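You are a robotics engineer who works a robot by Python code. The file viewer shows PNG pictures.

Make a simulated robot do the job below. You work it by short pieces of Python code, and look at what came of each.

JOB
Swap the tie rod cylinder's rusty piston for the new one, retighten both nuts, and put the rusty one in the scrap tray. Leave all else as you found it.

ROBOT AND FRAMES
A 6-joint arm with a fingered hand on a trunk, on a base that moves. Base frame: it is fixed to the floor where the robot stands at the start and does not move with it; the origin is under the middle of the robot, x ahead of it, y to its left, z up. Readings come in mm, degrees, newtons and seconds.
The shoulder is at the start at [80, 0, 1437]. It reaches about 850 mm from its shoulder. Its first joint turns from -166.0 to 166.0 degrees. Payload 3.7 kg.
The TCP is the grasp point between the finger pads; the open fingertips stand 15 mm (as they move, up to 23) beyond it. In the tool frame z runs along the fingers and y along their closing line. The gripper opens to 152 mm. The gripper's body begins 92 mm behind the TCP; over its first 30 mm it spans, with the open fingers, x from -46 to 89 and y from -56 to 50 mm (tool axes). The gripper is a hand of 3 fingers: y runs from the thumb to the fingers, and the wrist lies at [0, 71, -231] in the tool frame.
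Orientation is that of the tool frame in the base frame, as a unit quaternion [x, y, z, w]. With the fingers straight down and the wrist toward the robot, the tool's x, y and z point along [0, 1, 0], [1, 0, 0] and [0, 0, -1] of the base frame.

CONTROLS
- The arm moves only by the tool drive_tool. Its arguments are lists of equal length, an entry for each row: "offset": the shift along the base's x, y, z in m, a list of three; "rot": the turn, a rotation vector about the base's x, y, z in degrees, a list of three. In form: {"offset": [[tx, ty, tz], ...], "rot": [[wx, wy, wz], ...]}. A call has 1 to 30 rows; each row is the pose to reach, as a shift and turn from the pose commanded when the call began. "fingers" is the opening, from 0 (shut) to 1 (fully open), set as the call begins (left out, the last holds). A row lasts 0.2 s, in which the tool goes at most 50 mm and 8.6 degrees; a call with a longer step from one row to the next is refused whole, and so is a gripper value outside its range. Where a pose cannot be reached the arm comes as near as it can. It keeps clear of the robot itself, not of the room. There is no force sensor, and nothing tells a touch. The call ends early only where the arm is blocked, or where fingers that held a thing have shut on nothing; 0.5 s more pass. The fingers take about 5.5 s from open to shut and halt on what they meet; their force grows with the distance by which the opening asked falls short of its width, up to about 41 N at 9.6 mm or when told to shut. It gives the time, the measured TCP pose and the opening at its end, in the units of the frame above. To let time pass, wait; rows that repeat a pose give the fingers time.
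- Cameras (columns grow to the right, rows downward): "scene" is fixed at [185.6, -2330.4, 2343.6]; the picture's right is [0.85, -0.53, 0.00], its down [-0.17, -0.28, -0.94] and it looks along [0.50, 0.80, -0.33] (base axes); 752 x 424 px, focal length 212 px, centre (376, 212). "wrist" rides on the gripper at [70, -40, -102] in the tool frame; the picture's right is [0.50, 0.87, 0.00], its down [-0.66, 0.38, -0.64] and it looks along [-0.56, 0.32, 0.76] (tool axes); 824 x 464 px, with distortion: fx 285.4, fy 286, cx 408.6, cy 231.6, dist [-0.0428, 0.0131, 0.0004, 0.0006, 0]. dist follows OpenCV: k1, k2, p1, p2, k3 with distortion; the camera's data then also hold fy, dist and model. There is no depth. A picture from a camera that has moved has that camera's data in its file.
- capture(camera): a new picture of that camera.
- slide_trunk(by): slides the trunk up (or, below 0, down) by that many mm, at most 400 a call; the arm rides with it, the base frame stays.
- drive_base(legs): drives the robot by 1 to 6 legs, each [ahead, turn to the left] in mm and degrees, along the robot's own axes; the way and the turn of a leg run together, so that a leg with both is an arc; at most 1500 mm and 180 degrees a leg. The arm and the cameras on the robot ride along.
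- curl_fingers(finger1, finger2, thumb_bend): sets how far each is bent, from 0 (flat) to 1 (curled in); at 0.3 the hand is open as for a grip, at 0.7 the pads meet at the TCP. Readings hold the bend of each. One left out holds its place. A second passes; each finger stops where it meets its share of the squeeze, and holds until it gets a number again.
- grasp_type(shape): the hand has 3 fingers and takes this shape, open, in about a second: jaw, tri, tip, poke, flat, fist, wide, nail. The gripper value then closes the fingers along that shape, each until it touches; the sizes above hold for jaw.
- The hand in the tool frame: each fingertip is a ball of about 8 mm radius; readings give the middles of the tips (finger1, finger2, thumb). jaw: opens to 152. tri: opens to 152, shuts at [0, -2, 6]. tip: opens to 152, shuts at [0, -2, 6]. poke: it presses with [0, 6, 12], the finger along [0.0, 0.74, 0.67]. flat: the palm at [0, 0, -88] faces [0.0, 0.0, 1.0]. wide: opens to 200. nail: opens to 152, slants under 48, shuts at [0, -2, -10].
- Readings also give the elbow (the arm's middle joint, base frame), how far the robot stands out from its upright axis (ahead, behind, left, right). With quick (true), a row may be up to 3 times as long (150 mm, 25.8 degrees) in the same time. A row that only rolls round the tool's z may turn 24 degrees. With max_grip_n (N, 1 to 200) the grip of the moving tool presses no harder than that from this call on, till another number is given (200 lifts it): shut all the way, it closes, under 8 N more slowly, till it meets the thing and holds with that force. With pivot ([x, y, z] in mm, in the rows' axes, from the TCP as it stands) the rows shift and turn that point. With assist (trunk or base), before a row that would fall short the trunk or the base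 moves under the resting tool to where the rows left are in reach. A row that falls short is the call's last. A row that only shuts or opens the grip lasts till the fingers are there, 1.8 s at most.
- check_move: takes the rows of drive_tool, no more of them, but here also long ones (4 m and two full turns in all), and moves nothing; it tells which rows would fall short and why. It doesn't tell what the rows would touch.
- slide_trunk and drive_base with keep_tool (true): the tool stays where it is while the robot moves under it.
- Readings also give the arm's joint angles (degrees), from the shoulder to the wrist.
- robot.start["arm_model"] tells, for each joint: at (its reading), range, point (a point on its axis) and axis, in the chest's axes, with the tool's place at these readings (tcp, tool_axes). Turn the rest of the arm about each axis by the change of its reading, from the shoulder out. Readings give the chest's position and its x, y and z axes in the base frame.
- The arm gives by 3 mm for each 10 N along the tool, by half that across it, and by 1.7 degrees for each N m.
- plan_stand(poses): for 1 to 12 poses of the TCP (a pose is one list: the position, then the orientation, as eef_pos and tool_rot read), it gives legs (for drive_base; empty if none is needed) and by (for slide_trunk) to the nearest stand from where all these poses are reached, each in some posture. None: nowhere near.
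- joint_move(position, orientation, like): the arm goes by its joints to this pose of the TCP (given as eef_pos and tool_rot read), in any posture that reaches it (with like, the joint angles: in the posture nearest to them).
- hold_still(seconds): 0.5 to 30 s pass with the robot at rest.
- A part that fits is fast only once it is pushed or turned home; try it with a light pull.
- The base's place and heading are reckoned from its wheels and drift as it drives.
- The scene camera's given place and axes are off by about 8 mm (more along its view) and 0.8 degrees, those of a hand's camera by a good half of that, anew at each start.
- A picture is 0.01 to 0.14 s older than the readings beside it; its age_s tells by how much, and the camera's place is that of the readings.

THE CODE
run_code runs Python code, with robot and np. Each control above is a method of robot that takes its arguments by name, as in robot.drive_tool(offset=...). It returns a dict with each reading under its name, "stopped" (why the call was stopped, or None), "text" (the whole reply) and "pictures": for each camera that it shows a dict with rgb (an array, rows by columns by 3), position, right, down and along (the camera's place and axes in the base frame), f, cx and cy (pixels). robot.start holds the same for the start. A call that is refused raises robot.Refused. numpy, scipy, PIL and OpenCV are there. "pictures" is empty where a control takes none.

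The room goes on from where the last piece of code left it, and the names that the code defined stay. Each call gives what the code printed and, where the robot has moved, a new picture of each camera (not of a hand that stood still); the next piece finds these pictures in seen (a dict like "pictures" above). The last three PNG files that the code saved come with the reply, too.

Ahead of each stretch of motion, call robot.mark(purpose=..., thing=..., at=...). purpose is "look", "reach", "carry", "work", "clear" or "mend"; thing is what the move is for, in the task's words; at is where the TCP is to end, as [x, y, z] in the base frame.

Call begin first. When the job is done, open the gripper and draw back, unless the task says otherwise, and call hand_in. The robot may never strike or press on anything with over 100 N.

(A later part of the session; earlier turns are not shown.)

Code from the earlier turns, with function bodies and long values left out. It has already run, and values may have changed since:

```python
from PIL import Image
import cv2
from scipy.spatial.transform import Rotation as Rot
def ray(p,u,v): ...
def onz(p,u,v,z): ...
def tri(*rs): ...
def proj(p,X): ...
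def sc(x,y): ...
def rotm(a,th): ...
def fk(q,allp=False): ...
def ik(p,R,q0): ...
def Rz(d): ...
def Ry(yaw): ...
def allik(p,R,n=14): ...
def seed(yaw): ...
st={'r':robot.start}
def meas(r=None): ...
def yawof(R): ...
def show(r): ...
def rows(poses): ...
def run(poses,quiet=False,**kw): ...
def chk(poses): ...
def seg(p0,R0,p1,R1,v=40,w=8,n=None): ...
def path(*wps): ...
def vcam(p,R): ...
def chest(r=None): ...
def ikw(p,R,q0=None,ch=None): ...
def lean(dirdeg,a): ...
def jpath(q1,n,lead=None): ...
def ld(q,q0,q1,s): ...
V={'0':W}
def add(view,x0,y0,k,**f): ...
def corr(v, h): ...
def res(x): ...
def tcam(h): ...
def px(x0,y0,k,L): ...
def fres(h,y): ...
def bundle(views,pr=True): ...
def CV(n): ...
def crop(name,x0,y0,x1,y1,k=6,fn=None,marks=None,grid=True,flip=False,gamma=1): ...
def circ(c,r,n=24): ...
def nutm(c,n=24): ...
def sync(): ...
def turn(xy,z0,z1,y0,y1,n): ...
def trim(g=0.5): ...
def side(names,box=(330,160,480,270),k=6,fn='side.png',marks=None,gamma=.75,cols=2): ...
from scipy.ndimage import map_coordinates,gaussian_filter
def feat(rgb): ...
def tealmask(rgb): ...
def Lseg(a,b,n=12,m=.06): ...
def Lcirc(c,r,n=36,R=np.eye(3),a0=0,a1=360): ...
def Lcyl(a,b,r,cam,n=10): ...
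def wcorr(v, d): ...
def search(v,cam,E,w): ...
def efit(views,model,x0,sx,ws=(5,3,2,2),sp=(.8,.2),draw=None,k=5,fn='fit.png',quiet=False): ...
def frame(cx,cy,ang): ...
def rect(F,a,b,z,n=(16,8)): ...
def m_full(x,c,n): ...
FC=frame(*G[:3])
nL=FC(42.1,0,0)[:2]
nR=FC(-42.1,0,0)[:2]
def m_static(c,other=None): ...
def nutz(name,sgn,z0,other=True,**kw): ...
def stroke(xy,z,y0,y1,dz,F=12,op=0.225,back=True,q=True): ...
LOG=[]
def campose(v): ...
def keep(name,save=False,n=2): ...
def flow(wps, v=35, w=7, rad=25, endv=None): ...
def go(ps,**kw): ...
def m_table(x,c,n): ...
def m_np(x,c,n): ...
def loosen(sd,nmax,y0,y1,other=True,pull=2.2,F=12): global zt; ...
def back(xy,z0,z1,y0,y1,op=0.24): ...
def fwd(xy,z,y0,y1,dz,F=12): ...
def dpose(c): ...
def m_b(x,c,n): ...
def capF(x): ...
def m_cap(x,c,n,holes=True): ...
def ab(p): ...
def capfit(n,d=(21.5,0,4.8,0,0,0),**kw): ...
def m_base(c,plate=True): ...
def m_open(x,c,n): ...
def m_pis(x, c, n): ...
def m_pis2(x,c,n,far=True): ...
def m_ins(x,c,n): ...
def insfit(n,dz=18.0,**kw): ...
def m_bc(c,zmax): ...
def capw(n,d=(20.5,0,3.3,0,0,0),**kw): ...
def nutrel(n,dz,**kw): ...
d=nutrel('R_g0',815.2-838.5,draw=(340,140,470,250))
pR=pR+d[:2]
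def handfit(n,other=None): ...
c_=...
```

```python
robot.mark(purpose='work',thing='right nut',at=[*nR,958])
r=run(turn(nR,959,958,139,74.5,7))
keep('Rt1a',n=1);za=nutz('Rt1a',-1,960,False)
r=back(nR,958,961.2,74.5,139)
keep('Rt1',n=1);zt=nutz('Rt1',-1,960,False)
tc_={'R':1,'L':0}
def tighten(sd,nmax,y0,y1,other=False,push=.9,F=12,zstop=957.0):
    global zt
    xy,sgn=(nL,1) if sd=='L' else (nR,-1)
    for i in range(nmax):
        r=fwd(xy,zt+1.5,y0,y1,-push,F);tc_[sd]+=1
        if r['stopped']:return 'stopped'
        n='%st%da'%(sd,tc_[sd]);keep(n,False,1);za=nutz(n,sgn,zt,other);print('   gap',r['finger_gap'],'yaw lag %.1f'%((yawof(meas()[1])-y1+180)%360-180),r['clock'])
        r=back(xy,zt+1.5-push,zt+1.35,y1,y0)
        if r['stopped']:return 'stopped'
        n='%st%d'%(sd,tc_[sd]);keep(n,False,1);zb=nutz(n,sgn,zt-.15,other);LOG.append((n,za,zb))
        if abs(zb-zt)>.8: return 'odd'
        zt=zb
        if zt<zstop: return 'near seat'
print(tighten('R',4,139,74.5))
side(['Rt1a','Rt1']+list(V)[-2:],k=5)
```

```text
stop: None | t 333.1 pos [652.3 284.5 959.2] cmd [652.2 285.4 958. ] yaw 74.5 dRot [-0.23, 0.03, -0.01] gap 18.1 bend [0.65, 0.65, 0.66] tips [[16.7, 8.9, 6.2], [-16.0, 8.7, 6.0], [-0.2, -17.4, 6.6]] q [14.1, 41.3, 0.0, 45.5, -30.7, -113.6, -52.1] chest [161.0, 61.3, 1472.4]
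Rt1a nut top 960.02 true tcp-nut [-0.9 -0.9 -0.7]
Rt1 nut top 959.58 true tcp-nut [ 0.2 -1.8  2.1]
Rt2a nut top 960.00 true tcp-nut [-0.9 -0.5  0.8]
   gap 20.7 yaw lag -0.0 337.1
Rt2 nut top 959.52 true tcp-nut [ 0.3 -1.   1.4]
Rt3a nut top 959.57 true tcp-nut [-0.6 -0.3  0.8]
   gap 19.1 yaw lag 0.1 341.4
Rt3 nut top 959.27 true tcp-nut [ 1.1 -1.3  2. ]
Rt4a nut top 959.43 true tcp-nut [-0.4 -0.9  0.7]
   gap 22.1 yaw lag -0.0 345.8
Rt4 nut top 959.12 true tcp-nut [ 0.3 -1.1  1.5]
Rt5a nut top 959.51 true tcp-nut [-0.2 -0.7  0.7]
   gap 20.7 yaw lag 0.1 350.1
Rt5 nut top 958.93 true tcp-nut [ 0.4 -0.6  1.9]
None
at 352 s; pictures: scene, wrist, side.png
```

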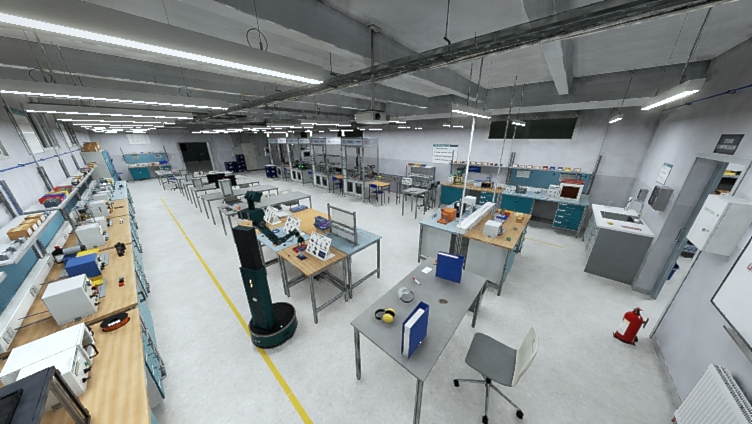

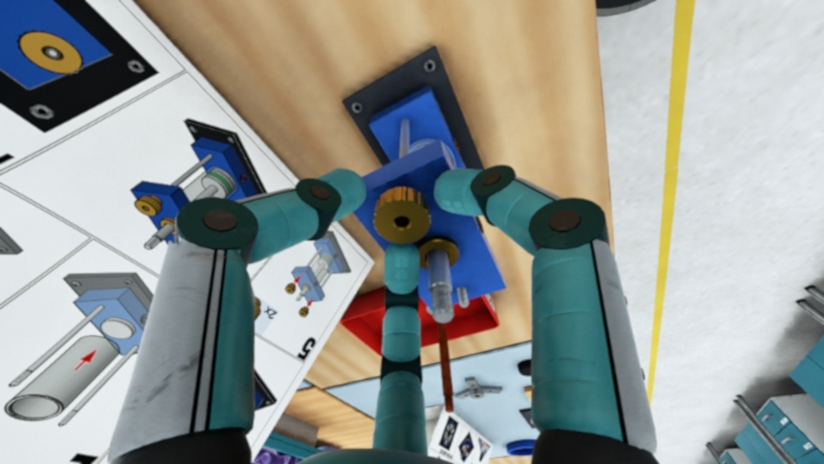

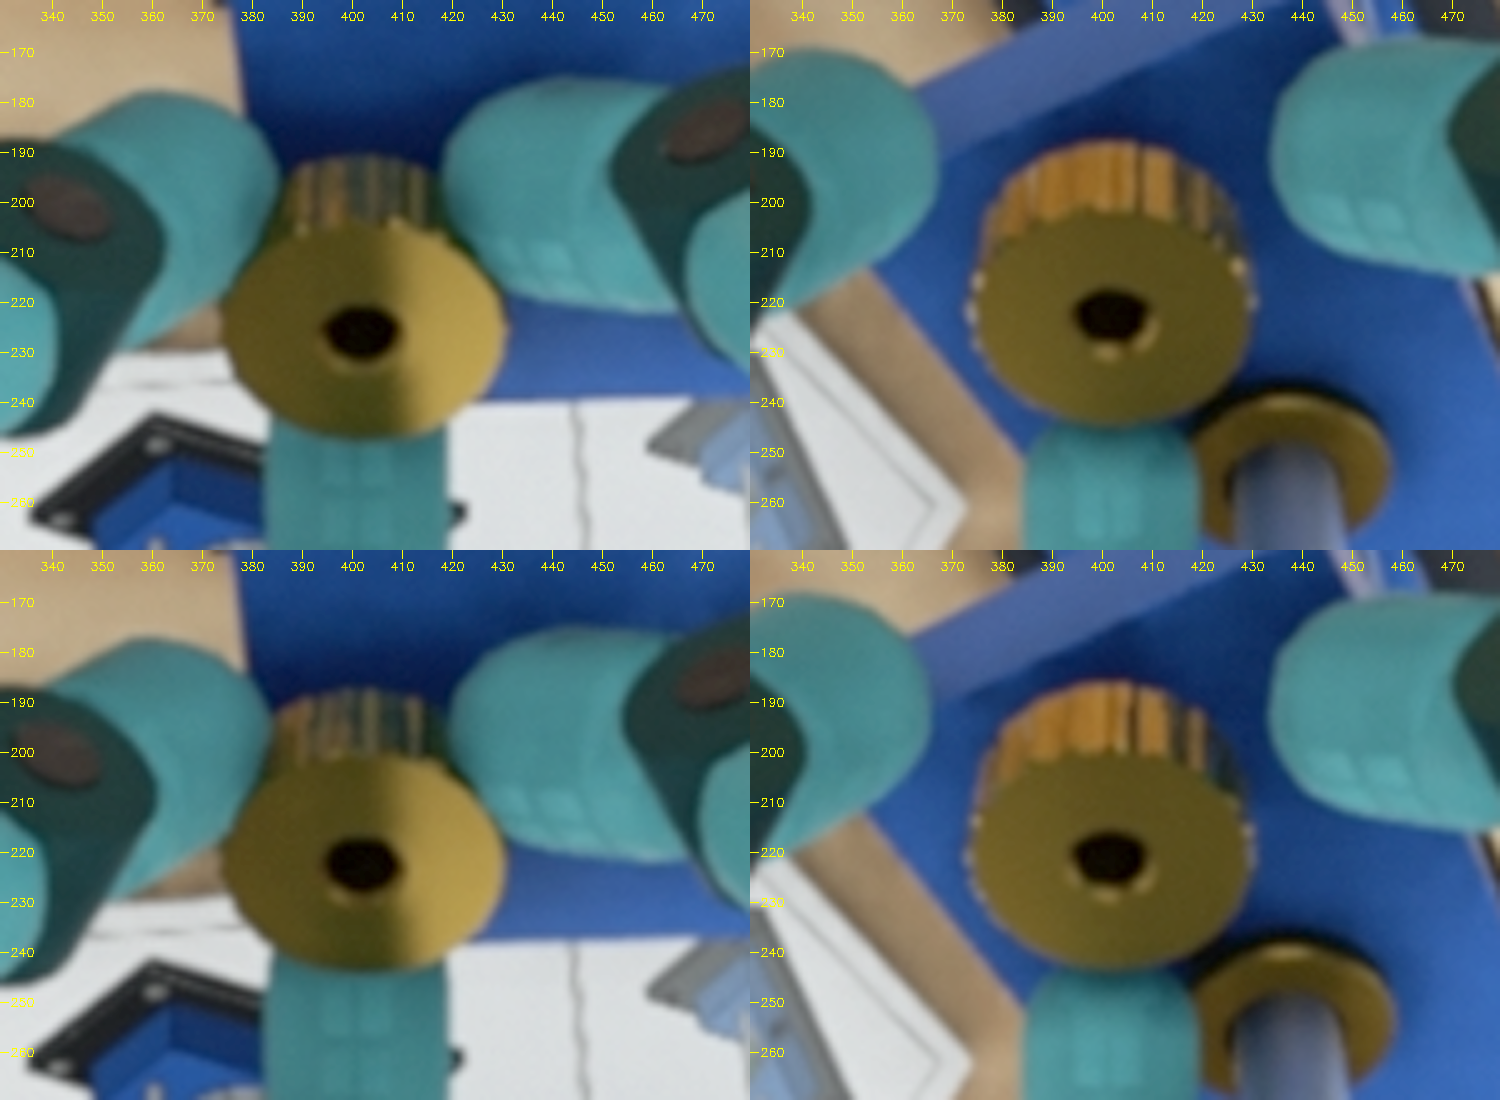

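```python
st['p']=st['p']+np.array([.1,-.7,0])
print(tighten('R',11,139,74.5,push=.5))
def knurl(name,sgn,z0,other=False,N=None):
    x,cs=efit([name],lambda x,c,n:np.vstack(m_static(c,-sgn if other else None)+[Lcirc(FC(sgn*42.1+x[1],x[2],x[0]),12.76,48)]),[z0,0,0],[5,.4,.4],quiet=True)
    c=cs[0];o=FC(sgn*42.1+x[1],x[2],x[0]);w=c['position']-o;th=np.arctan2(w[1],w[0])
    th=np.radians(round(np.degrees(th)/5)*5) if N is None else np.radians(N)
    a=th+np.radians(np.arange(-55,55,.25));rows_=[]
    for rr,dz in [(13,z) for z in np.linspace(-9.5,0,30)]+[(q,0) for q in np.linspace(13,11,8)]:
        uv=proj(c,o+np.stack([rr*np.cos(a),rr*np.sin(a),0*a+dz],1))
        rows_.append(np.stack([map_coordinates(V[name]['rgb'][...,k].astype(float),[uv[:,1],uv[:,0]],order=1) for k in range(3)],1))
    return a,np.array(rows_)
def strips(names,sgn,z0,th,other=False,fn='k.png'):
    ims=[]
    for n in names:
        a,im=knurl(n,sgn,z0,other,th);g=im[5:26].mean((0,2));g=g-gaussian_filter(g,40);wn=np.hanning(len(a))
        sp={N:abs((g*wn*np.exp(-1j*N*a)).sum()) for N in range(16,34)}
        f=(g*wn*np.exp(-1j*24*a)).sum();print(n,'best N',max(sp,key=sp.get),'phase %.1f'%(-np.degrees(np.angle(f))/24%15),'amp %.0f'%abs(f))
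        im=np.clip(im/np.percentile(im,99),0,1)**.8*255
        im=cv2.resize(im.astype(np.uint8),None,fx=2.5,fy=2.5);cv2.putText(im,n,(5,20),0,.6,(255,255,255),1);ims.append(im)
    Image.fromarray(np.vstack(ims)).save(fn)
strips(['Rt%d'%i for i in range(tc_['R']-5,tc_['R']+1)],-1,zt+.4,259)
```

```text
Rt6a nut top 959.23 true tcp-nut [-0.1 -0.3  1.1]
   gap 19.6 yaw lag 0.1 354.2
Rt6 nut top 958.80 true tcp-nut [ 1.1 -0.4  2.2]
Rt7a nut top 959.17 true tcp-nut [-0.6 -0.6  1.2]
   gap 18.0 yaw lag -0.1 358.3
Rt7 nut top 958.59 true tcp-nut [ 0.2 -0.5  2.5]
Rt8a nut top 958.92 true tcp-nut [ 0.1 -0.   1.3]
   gap 22.1 yaw lag 0.2 362.4
Rt8 nut top 958.52 true tcp-nut [ 1.  -0.5  2.5]
Rt9a nut top 958.68 true tcp-nut [-0.3 -0.2  1. ]
   gap 20.7 yaw lag -0.1 366.5
Rt9 nut top 958.31 true tcp-nut [0.6 0.3 2.1]
Rt10a nut top 958.70 true tcp-nut [-0.1 -0.6  0.7]
   gap 20.3 yaw lag -0.1 370.4
Rt10 nut top 958.25 true tcp-nut [ 0.4 -0.7  2.1]
Rt11a nut top 958.40 true tcp-nut [-0.2 -0.6  1. ]
   gap 21.8 yaw lag 0.1 374.4
Rt11 nut top 958.04 true tcp-nut [0.7 0.1 1.9]
Rt12a nut top 958.16 true tcp-nut [0.3 0.7 1.2]
   gap 20.9 yaw lag -0.0 378.6
Rt12 nut top 957.85 true tcp-nut [ 0.4 -0.7  2.7]
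Rt13a nut top 958.24 true tcp-nut [-0.  -0.1  1.4]
   gap 20.1 yaw lag 0.1 382.8
Rt13 nut top 957.69 true tcp-nut [ 0.6 -0.6  2.6]
Rt14a nut top 957.88 true tcp-nut [-0.3  0.4  1.8]
   gap 19.1 yaw lag 0.1 387.1
Rt14 nut top 957.54 true tcp-nut [ 0.1 -0.4  2.9]
Rt15a nut top 957.82 true tcp-nut [0.1 0.  1.5]
   gap 22.4 yaw lag -0.0 391.0
Rt15 nut top 957.45 true tcp-nut [ 0.1 -0.8  2.6]
Rt16a nut top 957.53 true tcp-nut [0.1 0.2 1.9]
   gap 21.6 yaw lag 0.2 395.2
Rt16 nut top 957.35 true tcp-nut [ 0.  -0.4  2.5]
None
Rt11 best N 17 phase 9.0 amp 534
Rt12 best N 17 phase 5.0 amp 406
Rt13 best N 17 phase 12.1 amp 601
Rt14 best N 17 phase 8.7 amp 670
Rt15 best N 18 phase 5.2 amp 571
Rt16 best N 16 phase 13.3 amp 447
at 397 s; pictures: scene, wrist, k.png
```

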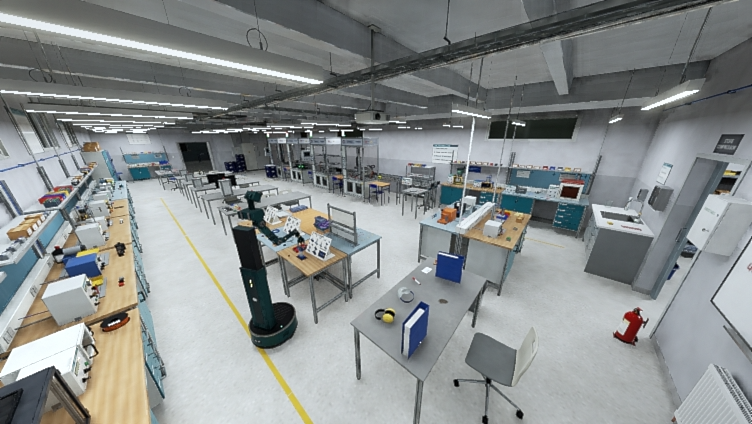

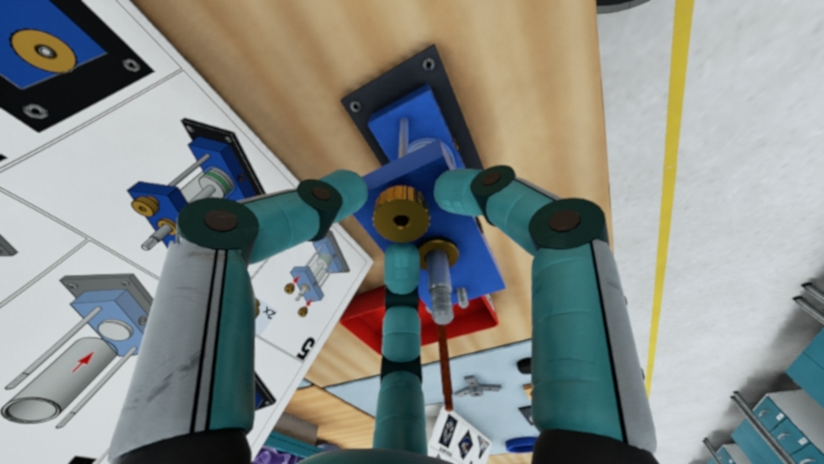

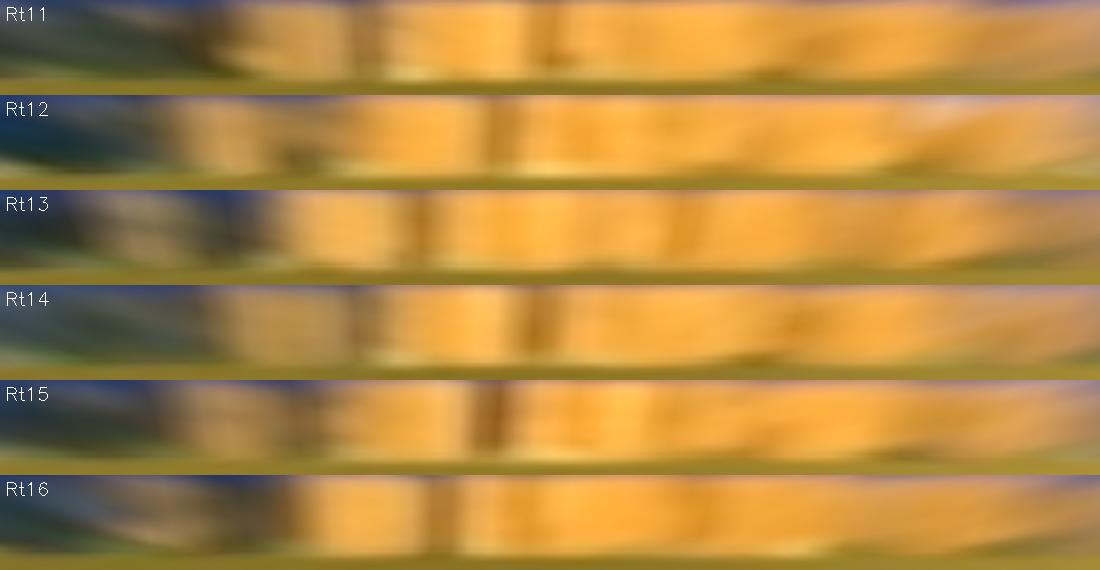

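```python
def kphase(n,sgn,z0,th,other=False):
    a,im=knurl(n,sgn,z0,other,th);g=im[5:26].mean((0,2));g=g-gaussian_filter(g,40)
    return -np.degrees(np.angle((g*np.hanning(len(a))*np.exp(-1j*20*a)).sum()))/20%18
ph=[kphase('Rt%d'%i,-1,zt+.4,259) for i in range(11,17)];print((np.diff(ph)+9)%18-9)
for i in range(9):
    e=tighten('R',1,139,74.5,push=.4,F=12 if zt>956.9 else 22,zstop=0)
    if e: print(e);break
    ph.append(kphase('Rt%d'%tc_['R'],-1,zt,259));dp=(ph[-1]-ph[-2]+12)%18-12;print('   phase step %.1f'%dp)
    if abs(dp+6)>3.5: break
strips(['Rt%d'%i for i in range(tc_['R']-5,tc_['R']+1)],-1,zt+.3,259)
```

```text
[-5.9 -7.3 -6.2 -4.9 -4.3]
Rt17a nut top 957.46 true tcp-nut [-0.3 -0.1  1.3]
   gap 22.5 yaw lag -0.0 399.3
Rt17 nut top 956.95 true tcp-nut [ 0.2 -0.4  2.6]
   phase step -7.5
Rt18a nut top 957.18 true tcp-nut [-0.3 -0.2  2.2]
   gap 20.9 yaw lag -0.1 403.5
Rt18 nut top 956.90 true tcp-nut [ 0.1 -0.3  2.8]
   phase step -3.3
Rt19a nut top 957.11 true tcp-nut [-0.1 -0.1  1.1]
   gap 20.9 yaw lag 0.2 407.7
Rt19 nut top 956.72 true tcp-nut [-0.2 -0.1  1.9]
   phase step -7.2
Rt20a nut top 956.83 true tcp-nut [0.4 0.8 1.1]
   gap 22.6 yaw lag -0.0 411.8
Rt20 nut top 956.52 true tcp-nut [ 0.4 -0.4  2.8]
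   phase step -2.2
Rt15 best N 18 phase 5.2 amp 571
Rt16 best N 16 phase 13.3 amp 447
Rt17 best N 18 phase 9.4 amp 535
Rt18 best N 17 phase 6.4 amp 447
Rt19 best N 17 phase 0.1 amp 616
Rt20 best N 17 phase 12.7 amp 551
at 414 s; pictures: scene, wrist, k.png
```

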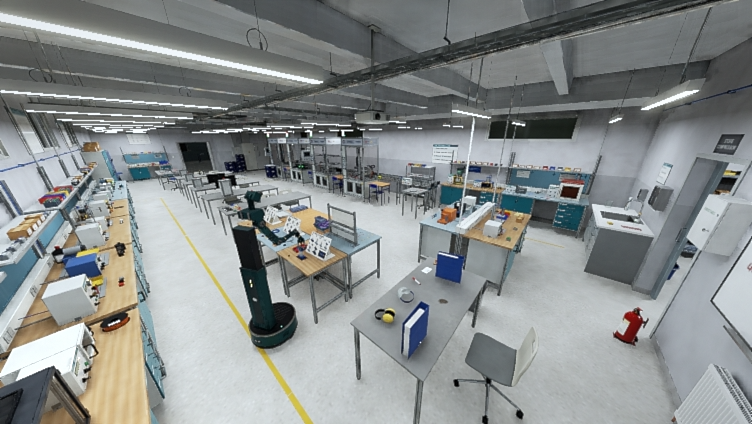

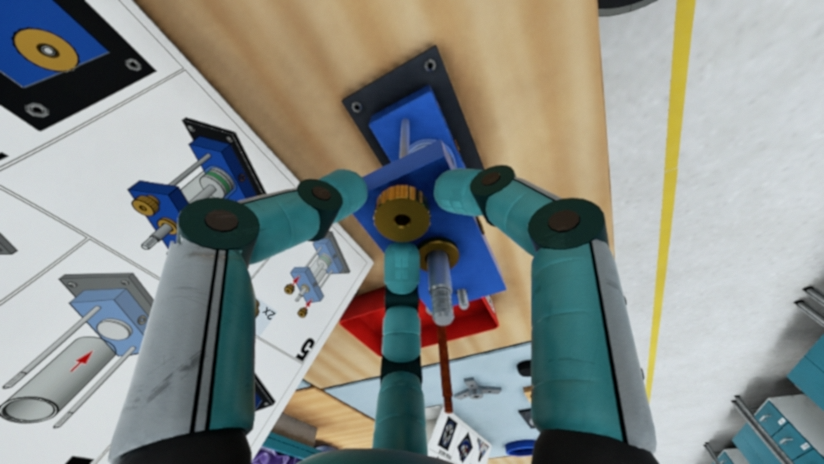

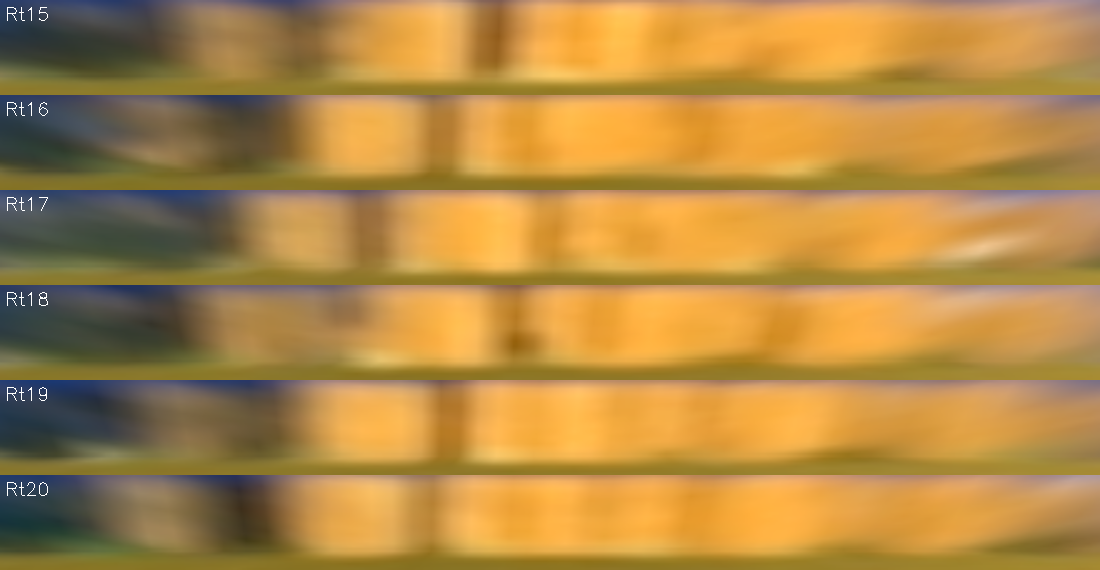

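```python
st['p']=st['p']+np.array([0,0,.6])
for i in range(2):
    e=tighten('R',1,139,74.5,push=.3,F=24,zstop=0)
    if e: print(e);break
    ph.append(kphase('Rt%d'%tc_['R'],-1,zt,259));dp=(ph[-1]-ph[-2]+12)%18-12;print('   phase step %.1f'%dp)
    if abs(dp)<1: break
strips(['Rt%d'%i for i in range(tc_['R']-4,tc_['R']+1)],-1,zt+.3,259)
side(['R0','Rt%da'%tc_['R'],'R1a','Rt%d'%tc_['R']],k=5)
```

```text
Rt21a nut top 956.70 true tcp-nut [ 0.1 -0.5  0.5]
   gap 20.0 yaw lag -0.0 415.8
Rt21 nut top 956.40 true tcp-nut [ 0.9 -0.2  1.1]
   phase step -7.7
Rt22a nut top 956.45 true tcp-nut [0.5 0.5 1. ]
   gap 19.8 yaw lag 0.3 420.7
Rt22 nut top 956.24 true tcp-nut [ 0.5 -0.3  1.2]
   phase step -3.3
Rt18 best N 17 phase 6.2 amp 444
Rt19 best N 17 phase 0.1 amp 616
Rt20 best N 17 phase 12.7 amp 550
Rt21 best N 17 phase 7.3 amp 441
Rt22 best N 17 phase 4.3 amp 422
at 424 s; pictures: scene, wrist, k.png, side.png
```

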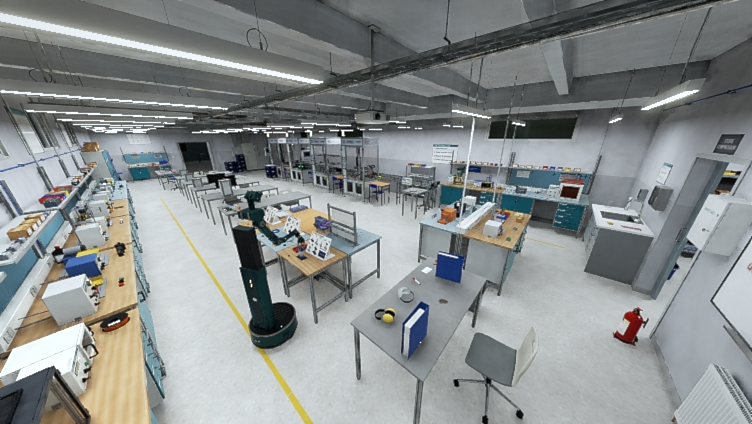

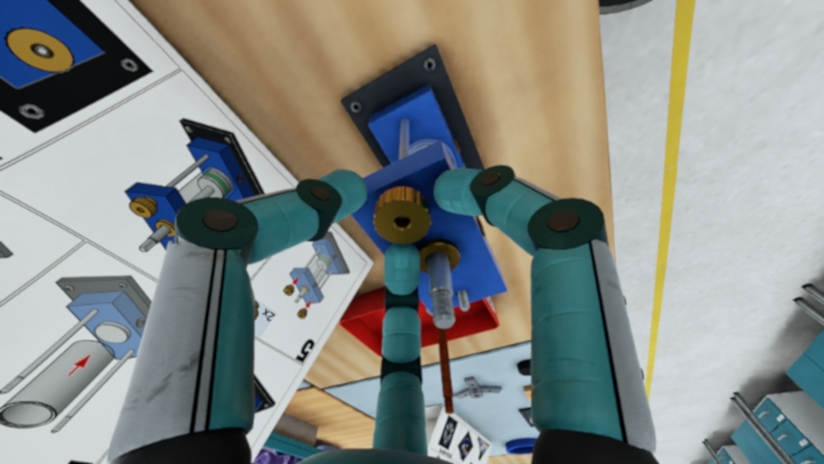

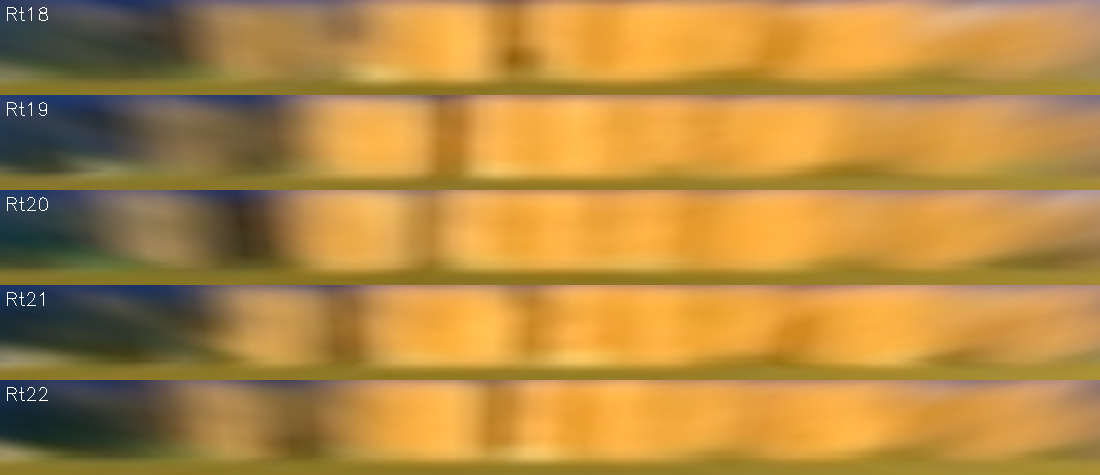

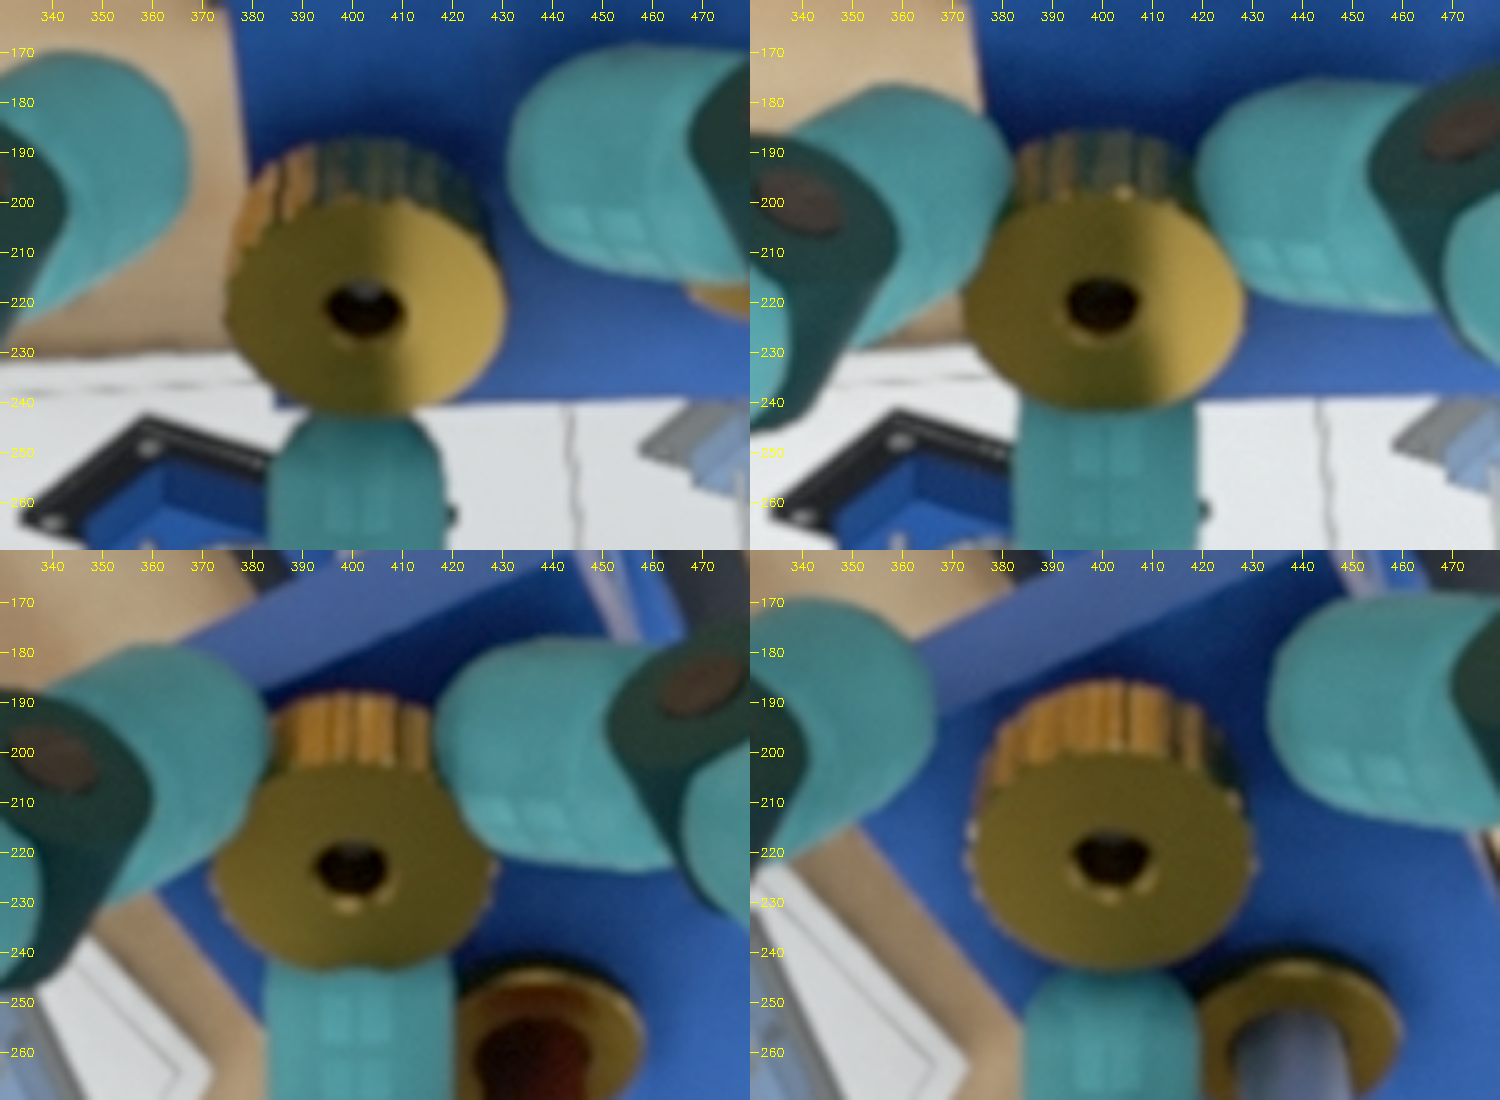

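```python
for i in range(5):
    z_prev=zt
    e=tighten('R',1,139,74.5,push=.3,F=24,zstop=0)
    if e: print(e);break
    ph.append(kphase('Rt%d'%tc_['R'],-1,zt,259));dp=(ph[-1]-ph[-2]+12)%18-12;print('   phase step %.1f'%dp)
    if abs(dp+5.5)>3.8: break
strips(['Rt%d'%i for i in range(tc_['R']-4,tc_['R']+1)],-1,zt+.3,259)
side(['R0','Rt%da'%tc_['R'],'R1a','Rt%d'%tc_['R']],k=5)
```

```text
Rt23a nut top 956.31 true tcp-nut [-0.3 -0.1  0.9]
   gap 20.8 yaw lag 0.4 426.4
Rt23 nut top 955.94 true tcp-nut [ 0.2 -0.5  2.4]
   phase step -10.8
Rt19 best N 17 phase 0.1 amp 616
Rt20 best N 17 phase 12.6 amp 550
Rt21 best N 17 phase 7.3 amp 441
Rt22 best N 17 phase 4.3 amp 422
Rt23 best N 17 phase 9.2 amp 576
at 429 s; pictures: scene, wrist, k.png, side.png
```

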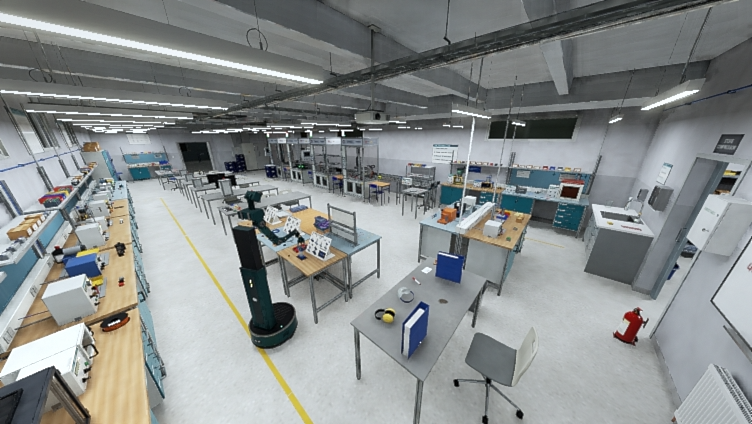

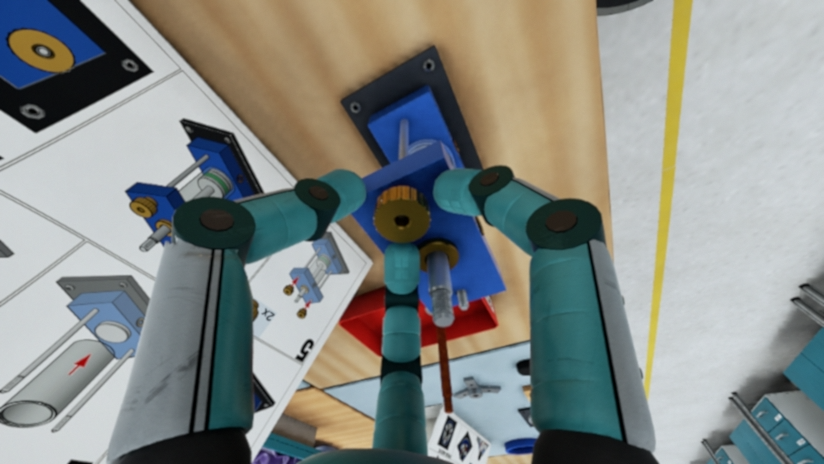

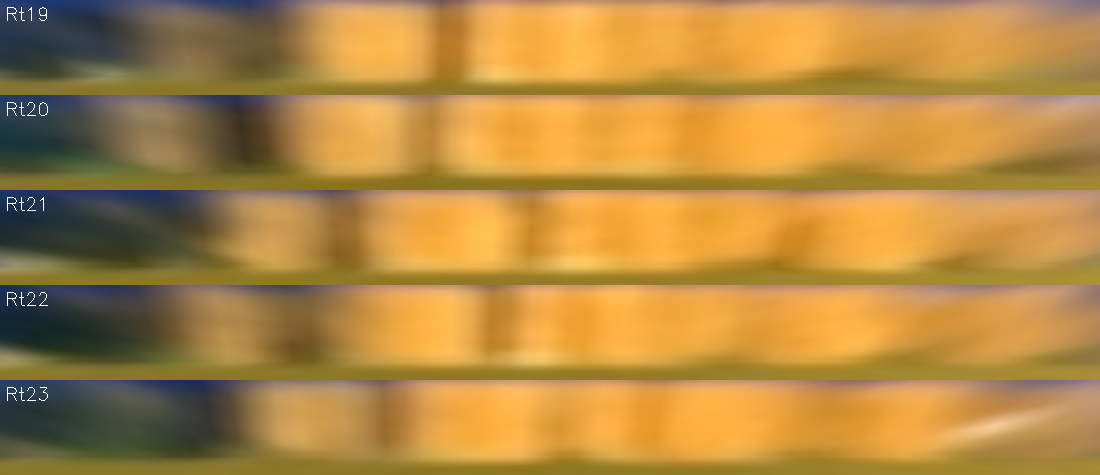

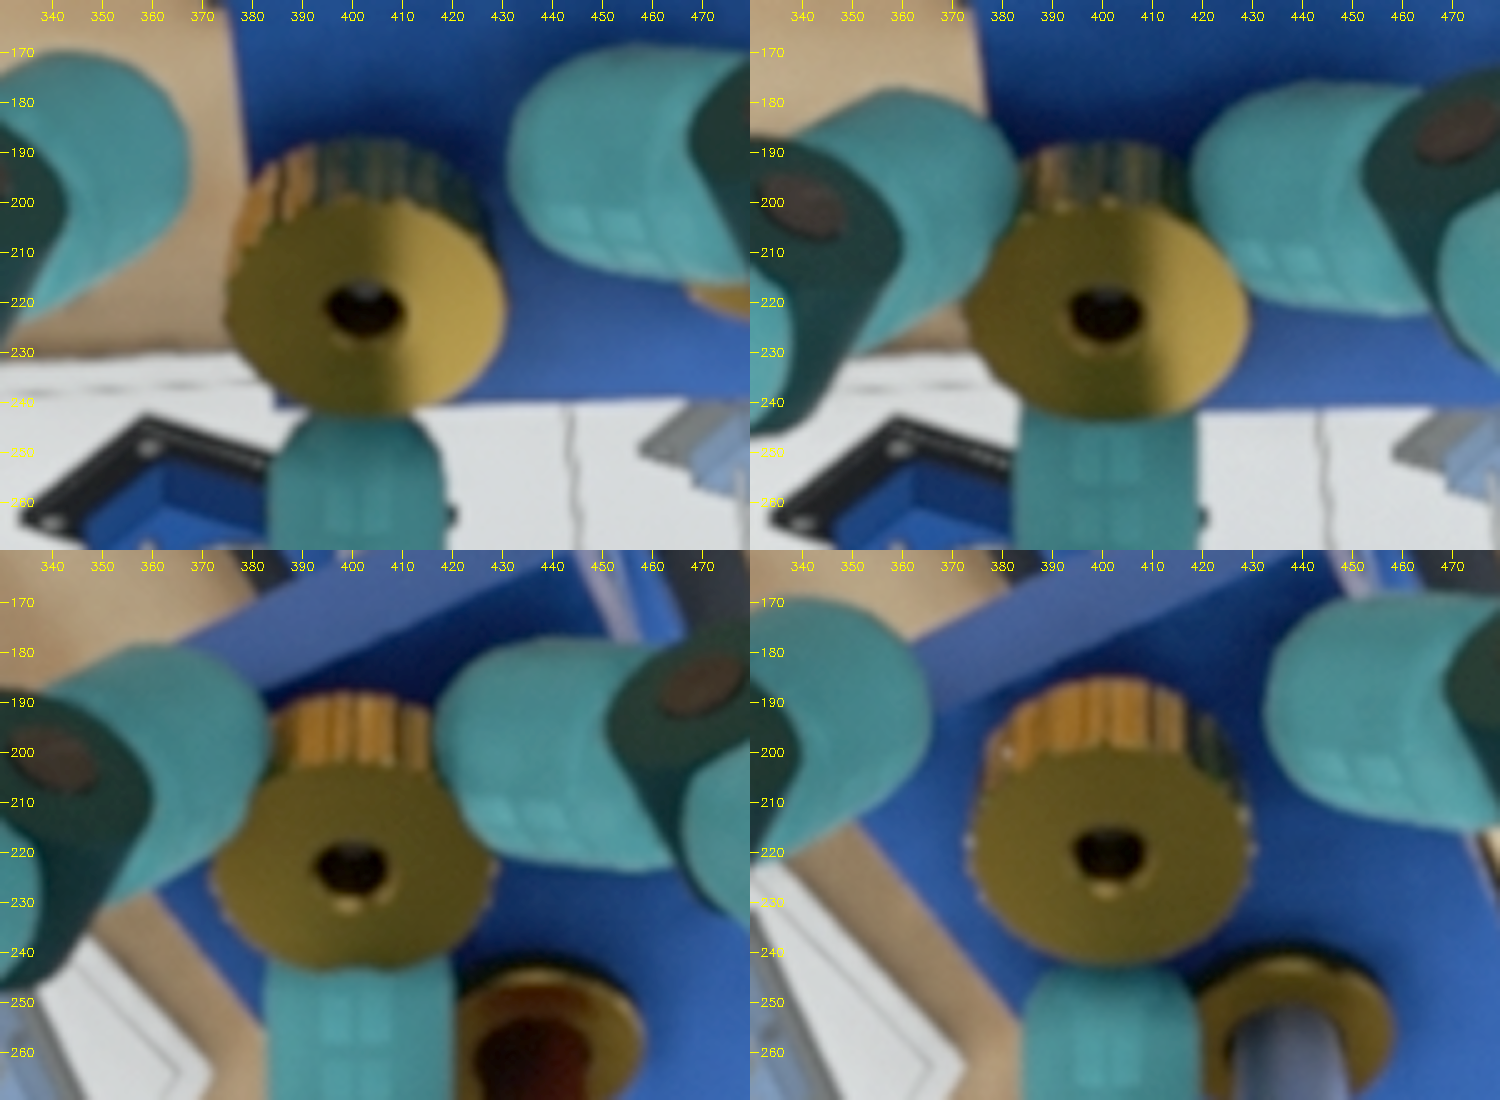

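```python
e=tighten('R',1,139,74.5,push=.3,F=26,zstop=0);print(e)
ph.append(kphase('Rt%d'%tc_['R'],-1,zt,259));dp=(ph[-1]-ph[-2]+12)%18-12;print('   phase step %.1f'%dp)
strips(['Rt%d'%i for i in range(tc_['R']-3,tc_['R']+1)],-1,zt+.2,259)
strips(['R0']+['Rt%da'%i for i in range(tc_['R']-3,tc_['R']+1)],-1,zt+.5,194.5,fn='k2.png')
```

```text
Rt24a nut top 956.31 true tcp-nut [ 0.6 -0.1  1. ]
   gap 20.1 yaw lag -0.2 430.6
Rt24 nut top 955.94 true tcp-nut [ 0.4 -0.3  1.2]
None
   phase step -1.3
Rt21 best N 17 phase 7.3 amp 441
Rt22 best N 17 phase 4.3 amp 422
Rt23 best N 17 phase 9.2 amp 576
Rt24 best N 17 phase 8.8 amp 521
R0 best N 21 phase 9.7 amp 294
Rt21a best N 18 phase 14.0 amp 86
Rt22a best N 20 phase 11.9 amp 294
Rt23a best N 22 phase 5.1 amp 334
Rt24a best N 17 phase 6.4 amp 136
at 433 s; pictures: scene, wrist, k.png, k2.png
```

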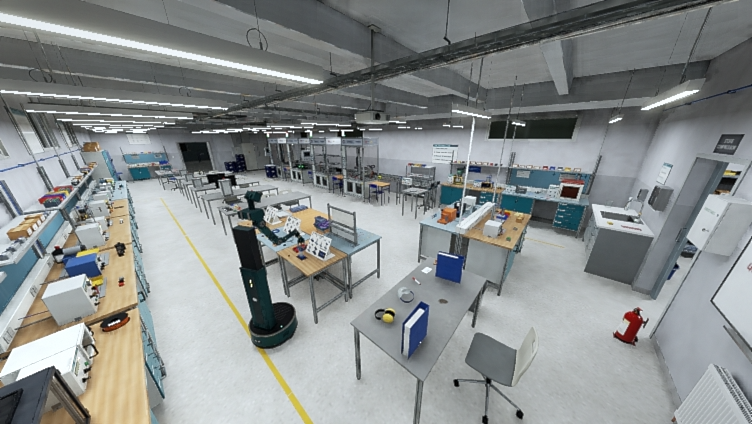

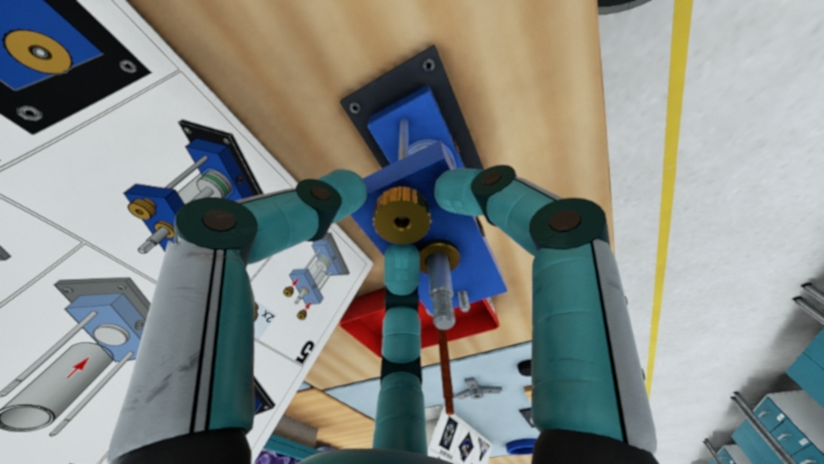

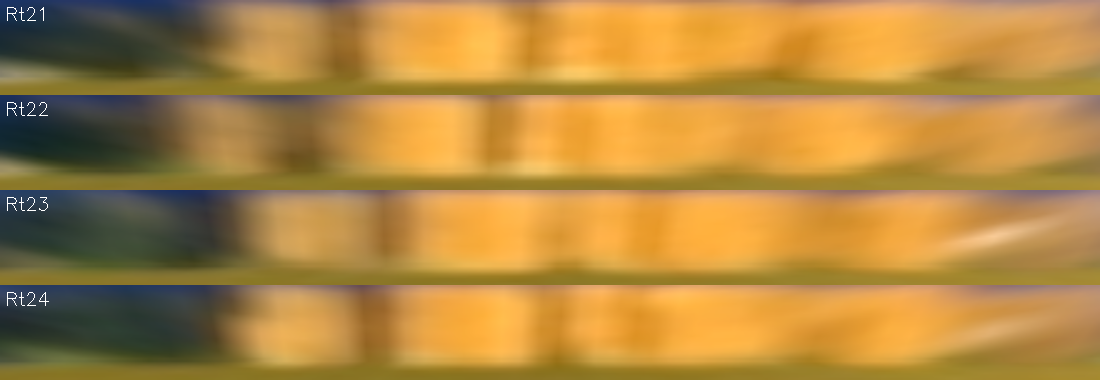

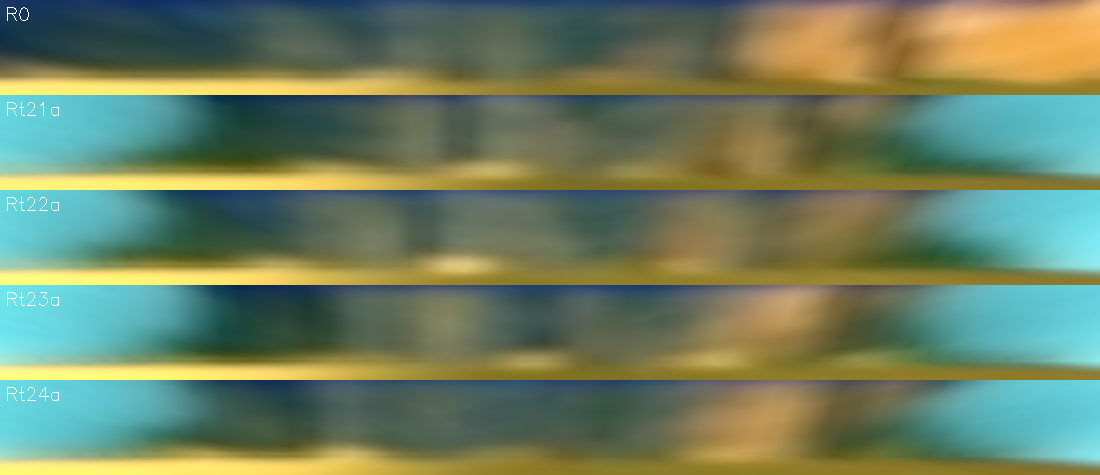

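```python
def snug(sd,y0,F=35,other=False):
    global zt
    xy,sgn=(nL,1) if sd=='L' else (nR,-1);z=zt+2
    r=run([([*xy,z],Ry(y0-d)) for d in (.3,.6,1.5,8,15,22,29)],False,fingers=0.0,max_grip_n=F);tc_[sd]+=1
    n='%st%da'%(sd,tc_[sd]);keep(n,False,1)
    r=run([([*xy,z],Ry(y0-d)) for d in (28.7,28.4,27.5,19,10,0)],True,fingers=0.24)
    n='%st%d'%(sd,tc_[sd]);keep(n,False,2);zt=nutz(n,sgn,zt,other)
snug('R',139)
ph.append(kphase('Rt%d'%tc_['R'],-1,zt,259));dp=(ph[-1]-ph[-2]+12)%18-12;print('   phase step %.1f'%dp)
strips(['Rt%d'%i for i in range(tc_['R']-3,tc_['R']+1)],-1,zt+.2,259)
```

```text
stop: None | t 436.1 pos [653.3 286.3 956.8] cmd [652.2 285.4 957.9] yaw 110.5 dRot [-0.04, 0.23, 0.51] gap 22.0 bend [0.65, 0.66, 0.64] tips [[16.2, 8.8, 5.6], [-15.1, 9.3, 4.4], [-0.1, -17.5, 4.8]] q [11.8, 31.4, 0.0, 63.8, -40.1, -100.3, -85.9] chest [161.4, 61.6, 1471.6]
Rt25 nut top 955.92 true tcp-nut [-0.3 -0.3  1.1]
   phase step -5.8
Rt22 best N 17 phase 4.3 amp 422
Rt23 best N 17 phase 9.2 amp 576
Rt24 best N 17 phase 8.8 amp 521
Rt25 best N 17 phase 4.8 amp 831
at 439 s; pictures: scene, wrist, k.png
```

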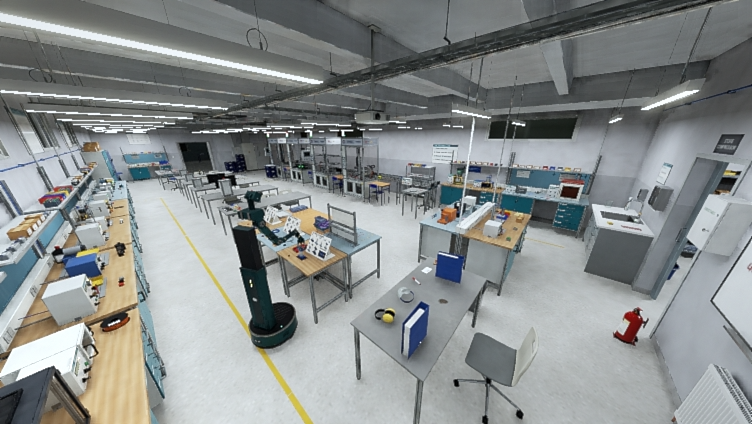

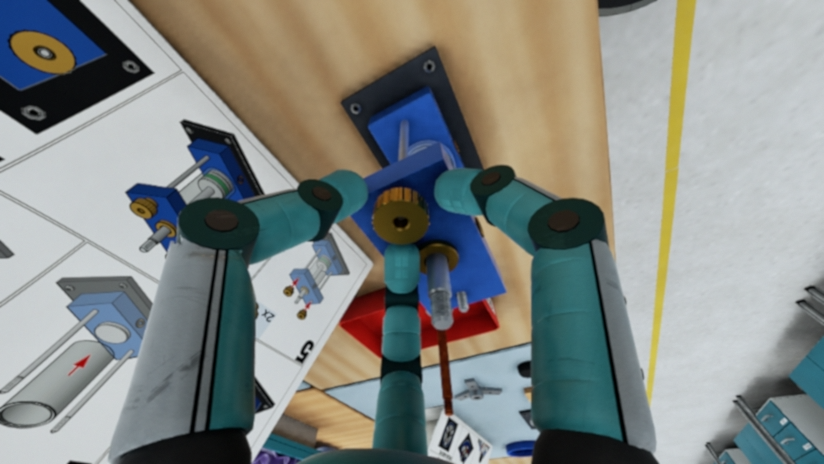

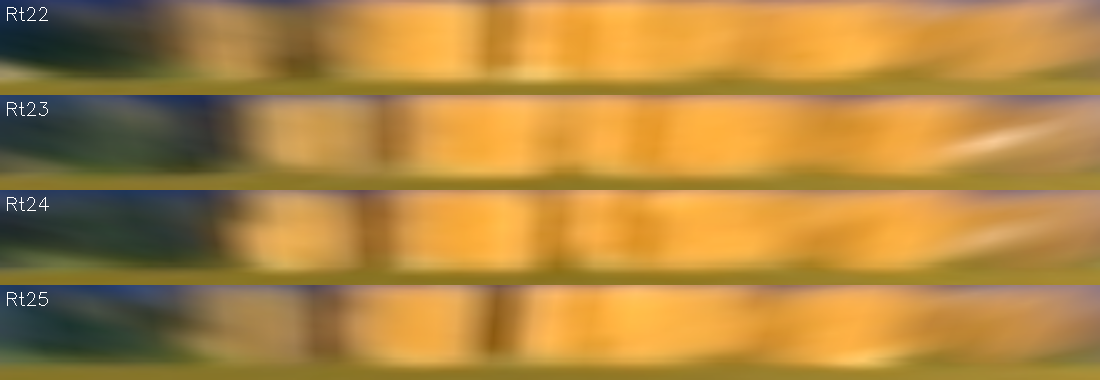

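```python
st['p']=st['p']+np.array([0,0,-.5])
e=tighten('R',1,139,74.5,push=.2,F=35,zstop=0);print(e)
ph.append(kphase('Rt%d'%tc_['R'],-1,zt,259));dp=(ph[-1]-ph[-2]+12)%18-12;print('   phase step %.1f'%dp)
strips(['Rt%d'%i for i in range(tc_['R']-3,tc_['R']+1)],-1,zt+.2,259)
def nut3(views,sgn,z0):
    x,_=efit(views,lambda x,c,n:np.vstack(m_static(c)+[Lcirc(FC(sgn*42.1+x[1],x[2],x[0]),12.76,48)]),[z0,0,0],[5,2,2],quiet=True);print(views,x.round(2).tolist())
nut3(['R0','R_pre','3','4'],-1,956.7);nut3(['R1','R1a'],-1,956.7);nut3(['Rt24a','Rt24'],-1,956.3);nut3(['Rt26a','Rt26'],-1,956.3)
```

```text
Rt26a nut top 956.07 true tcp-nut [-0.  -0.3  0.5]
   gap 20.3 yaw lag -0.2 440.7
Rt26 nut top 956.14 true tcp-nut [ 0.4 -0.1  1.5]
None
   phase step -8.0
Rt23 best N 17 phase 9.2 amp 576
Rt24 best N 17 phase 8.8 amp 521
Rt25 best N 17 phase 4.8 amp 831
Rt26 best N 17 phase 11.6 amp 686
['R0', 'R_pre', '3', '4'] [956.32, -0.03, 0.25]
['R1', 'R1a'] [956.66, -0.16, 0.26]
['Rt24a', 'Rt24'] [956.45, -0.53, -0.05]
['Rt26a', 'Rt26'] [956.47, -0.34, -0.19]
at 443 s; pictures: scene, wrist, k.png
```

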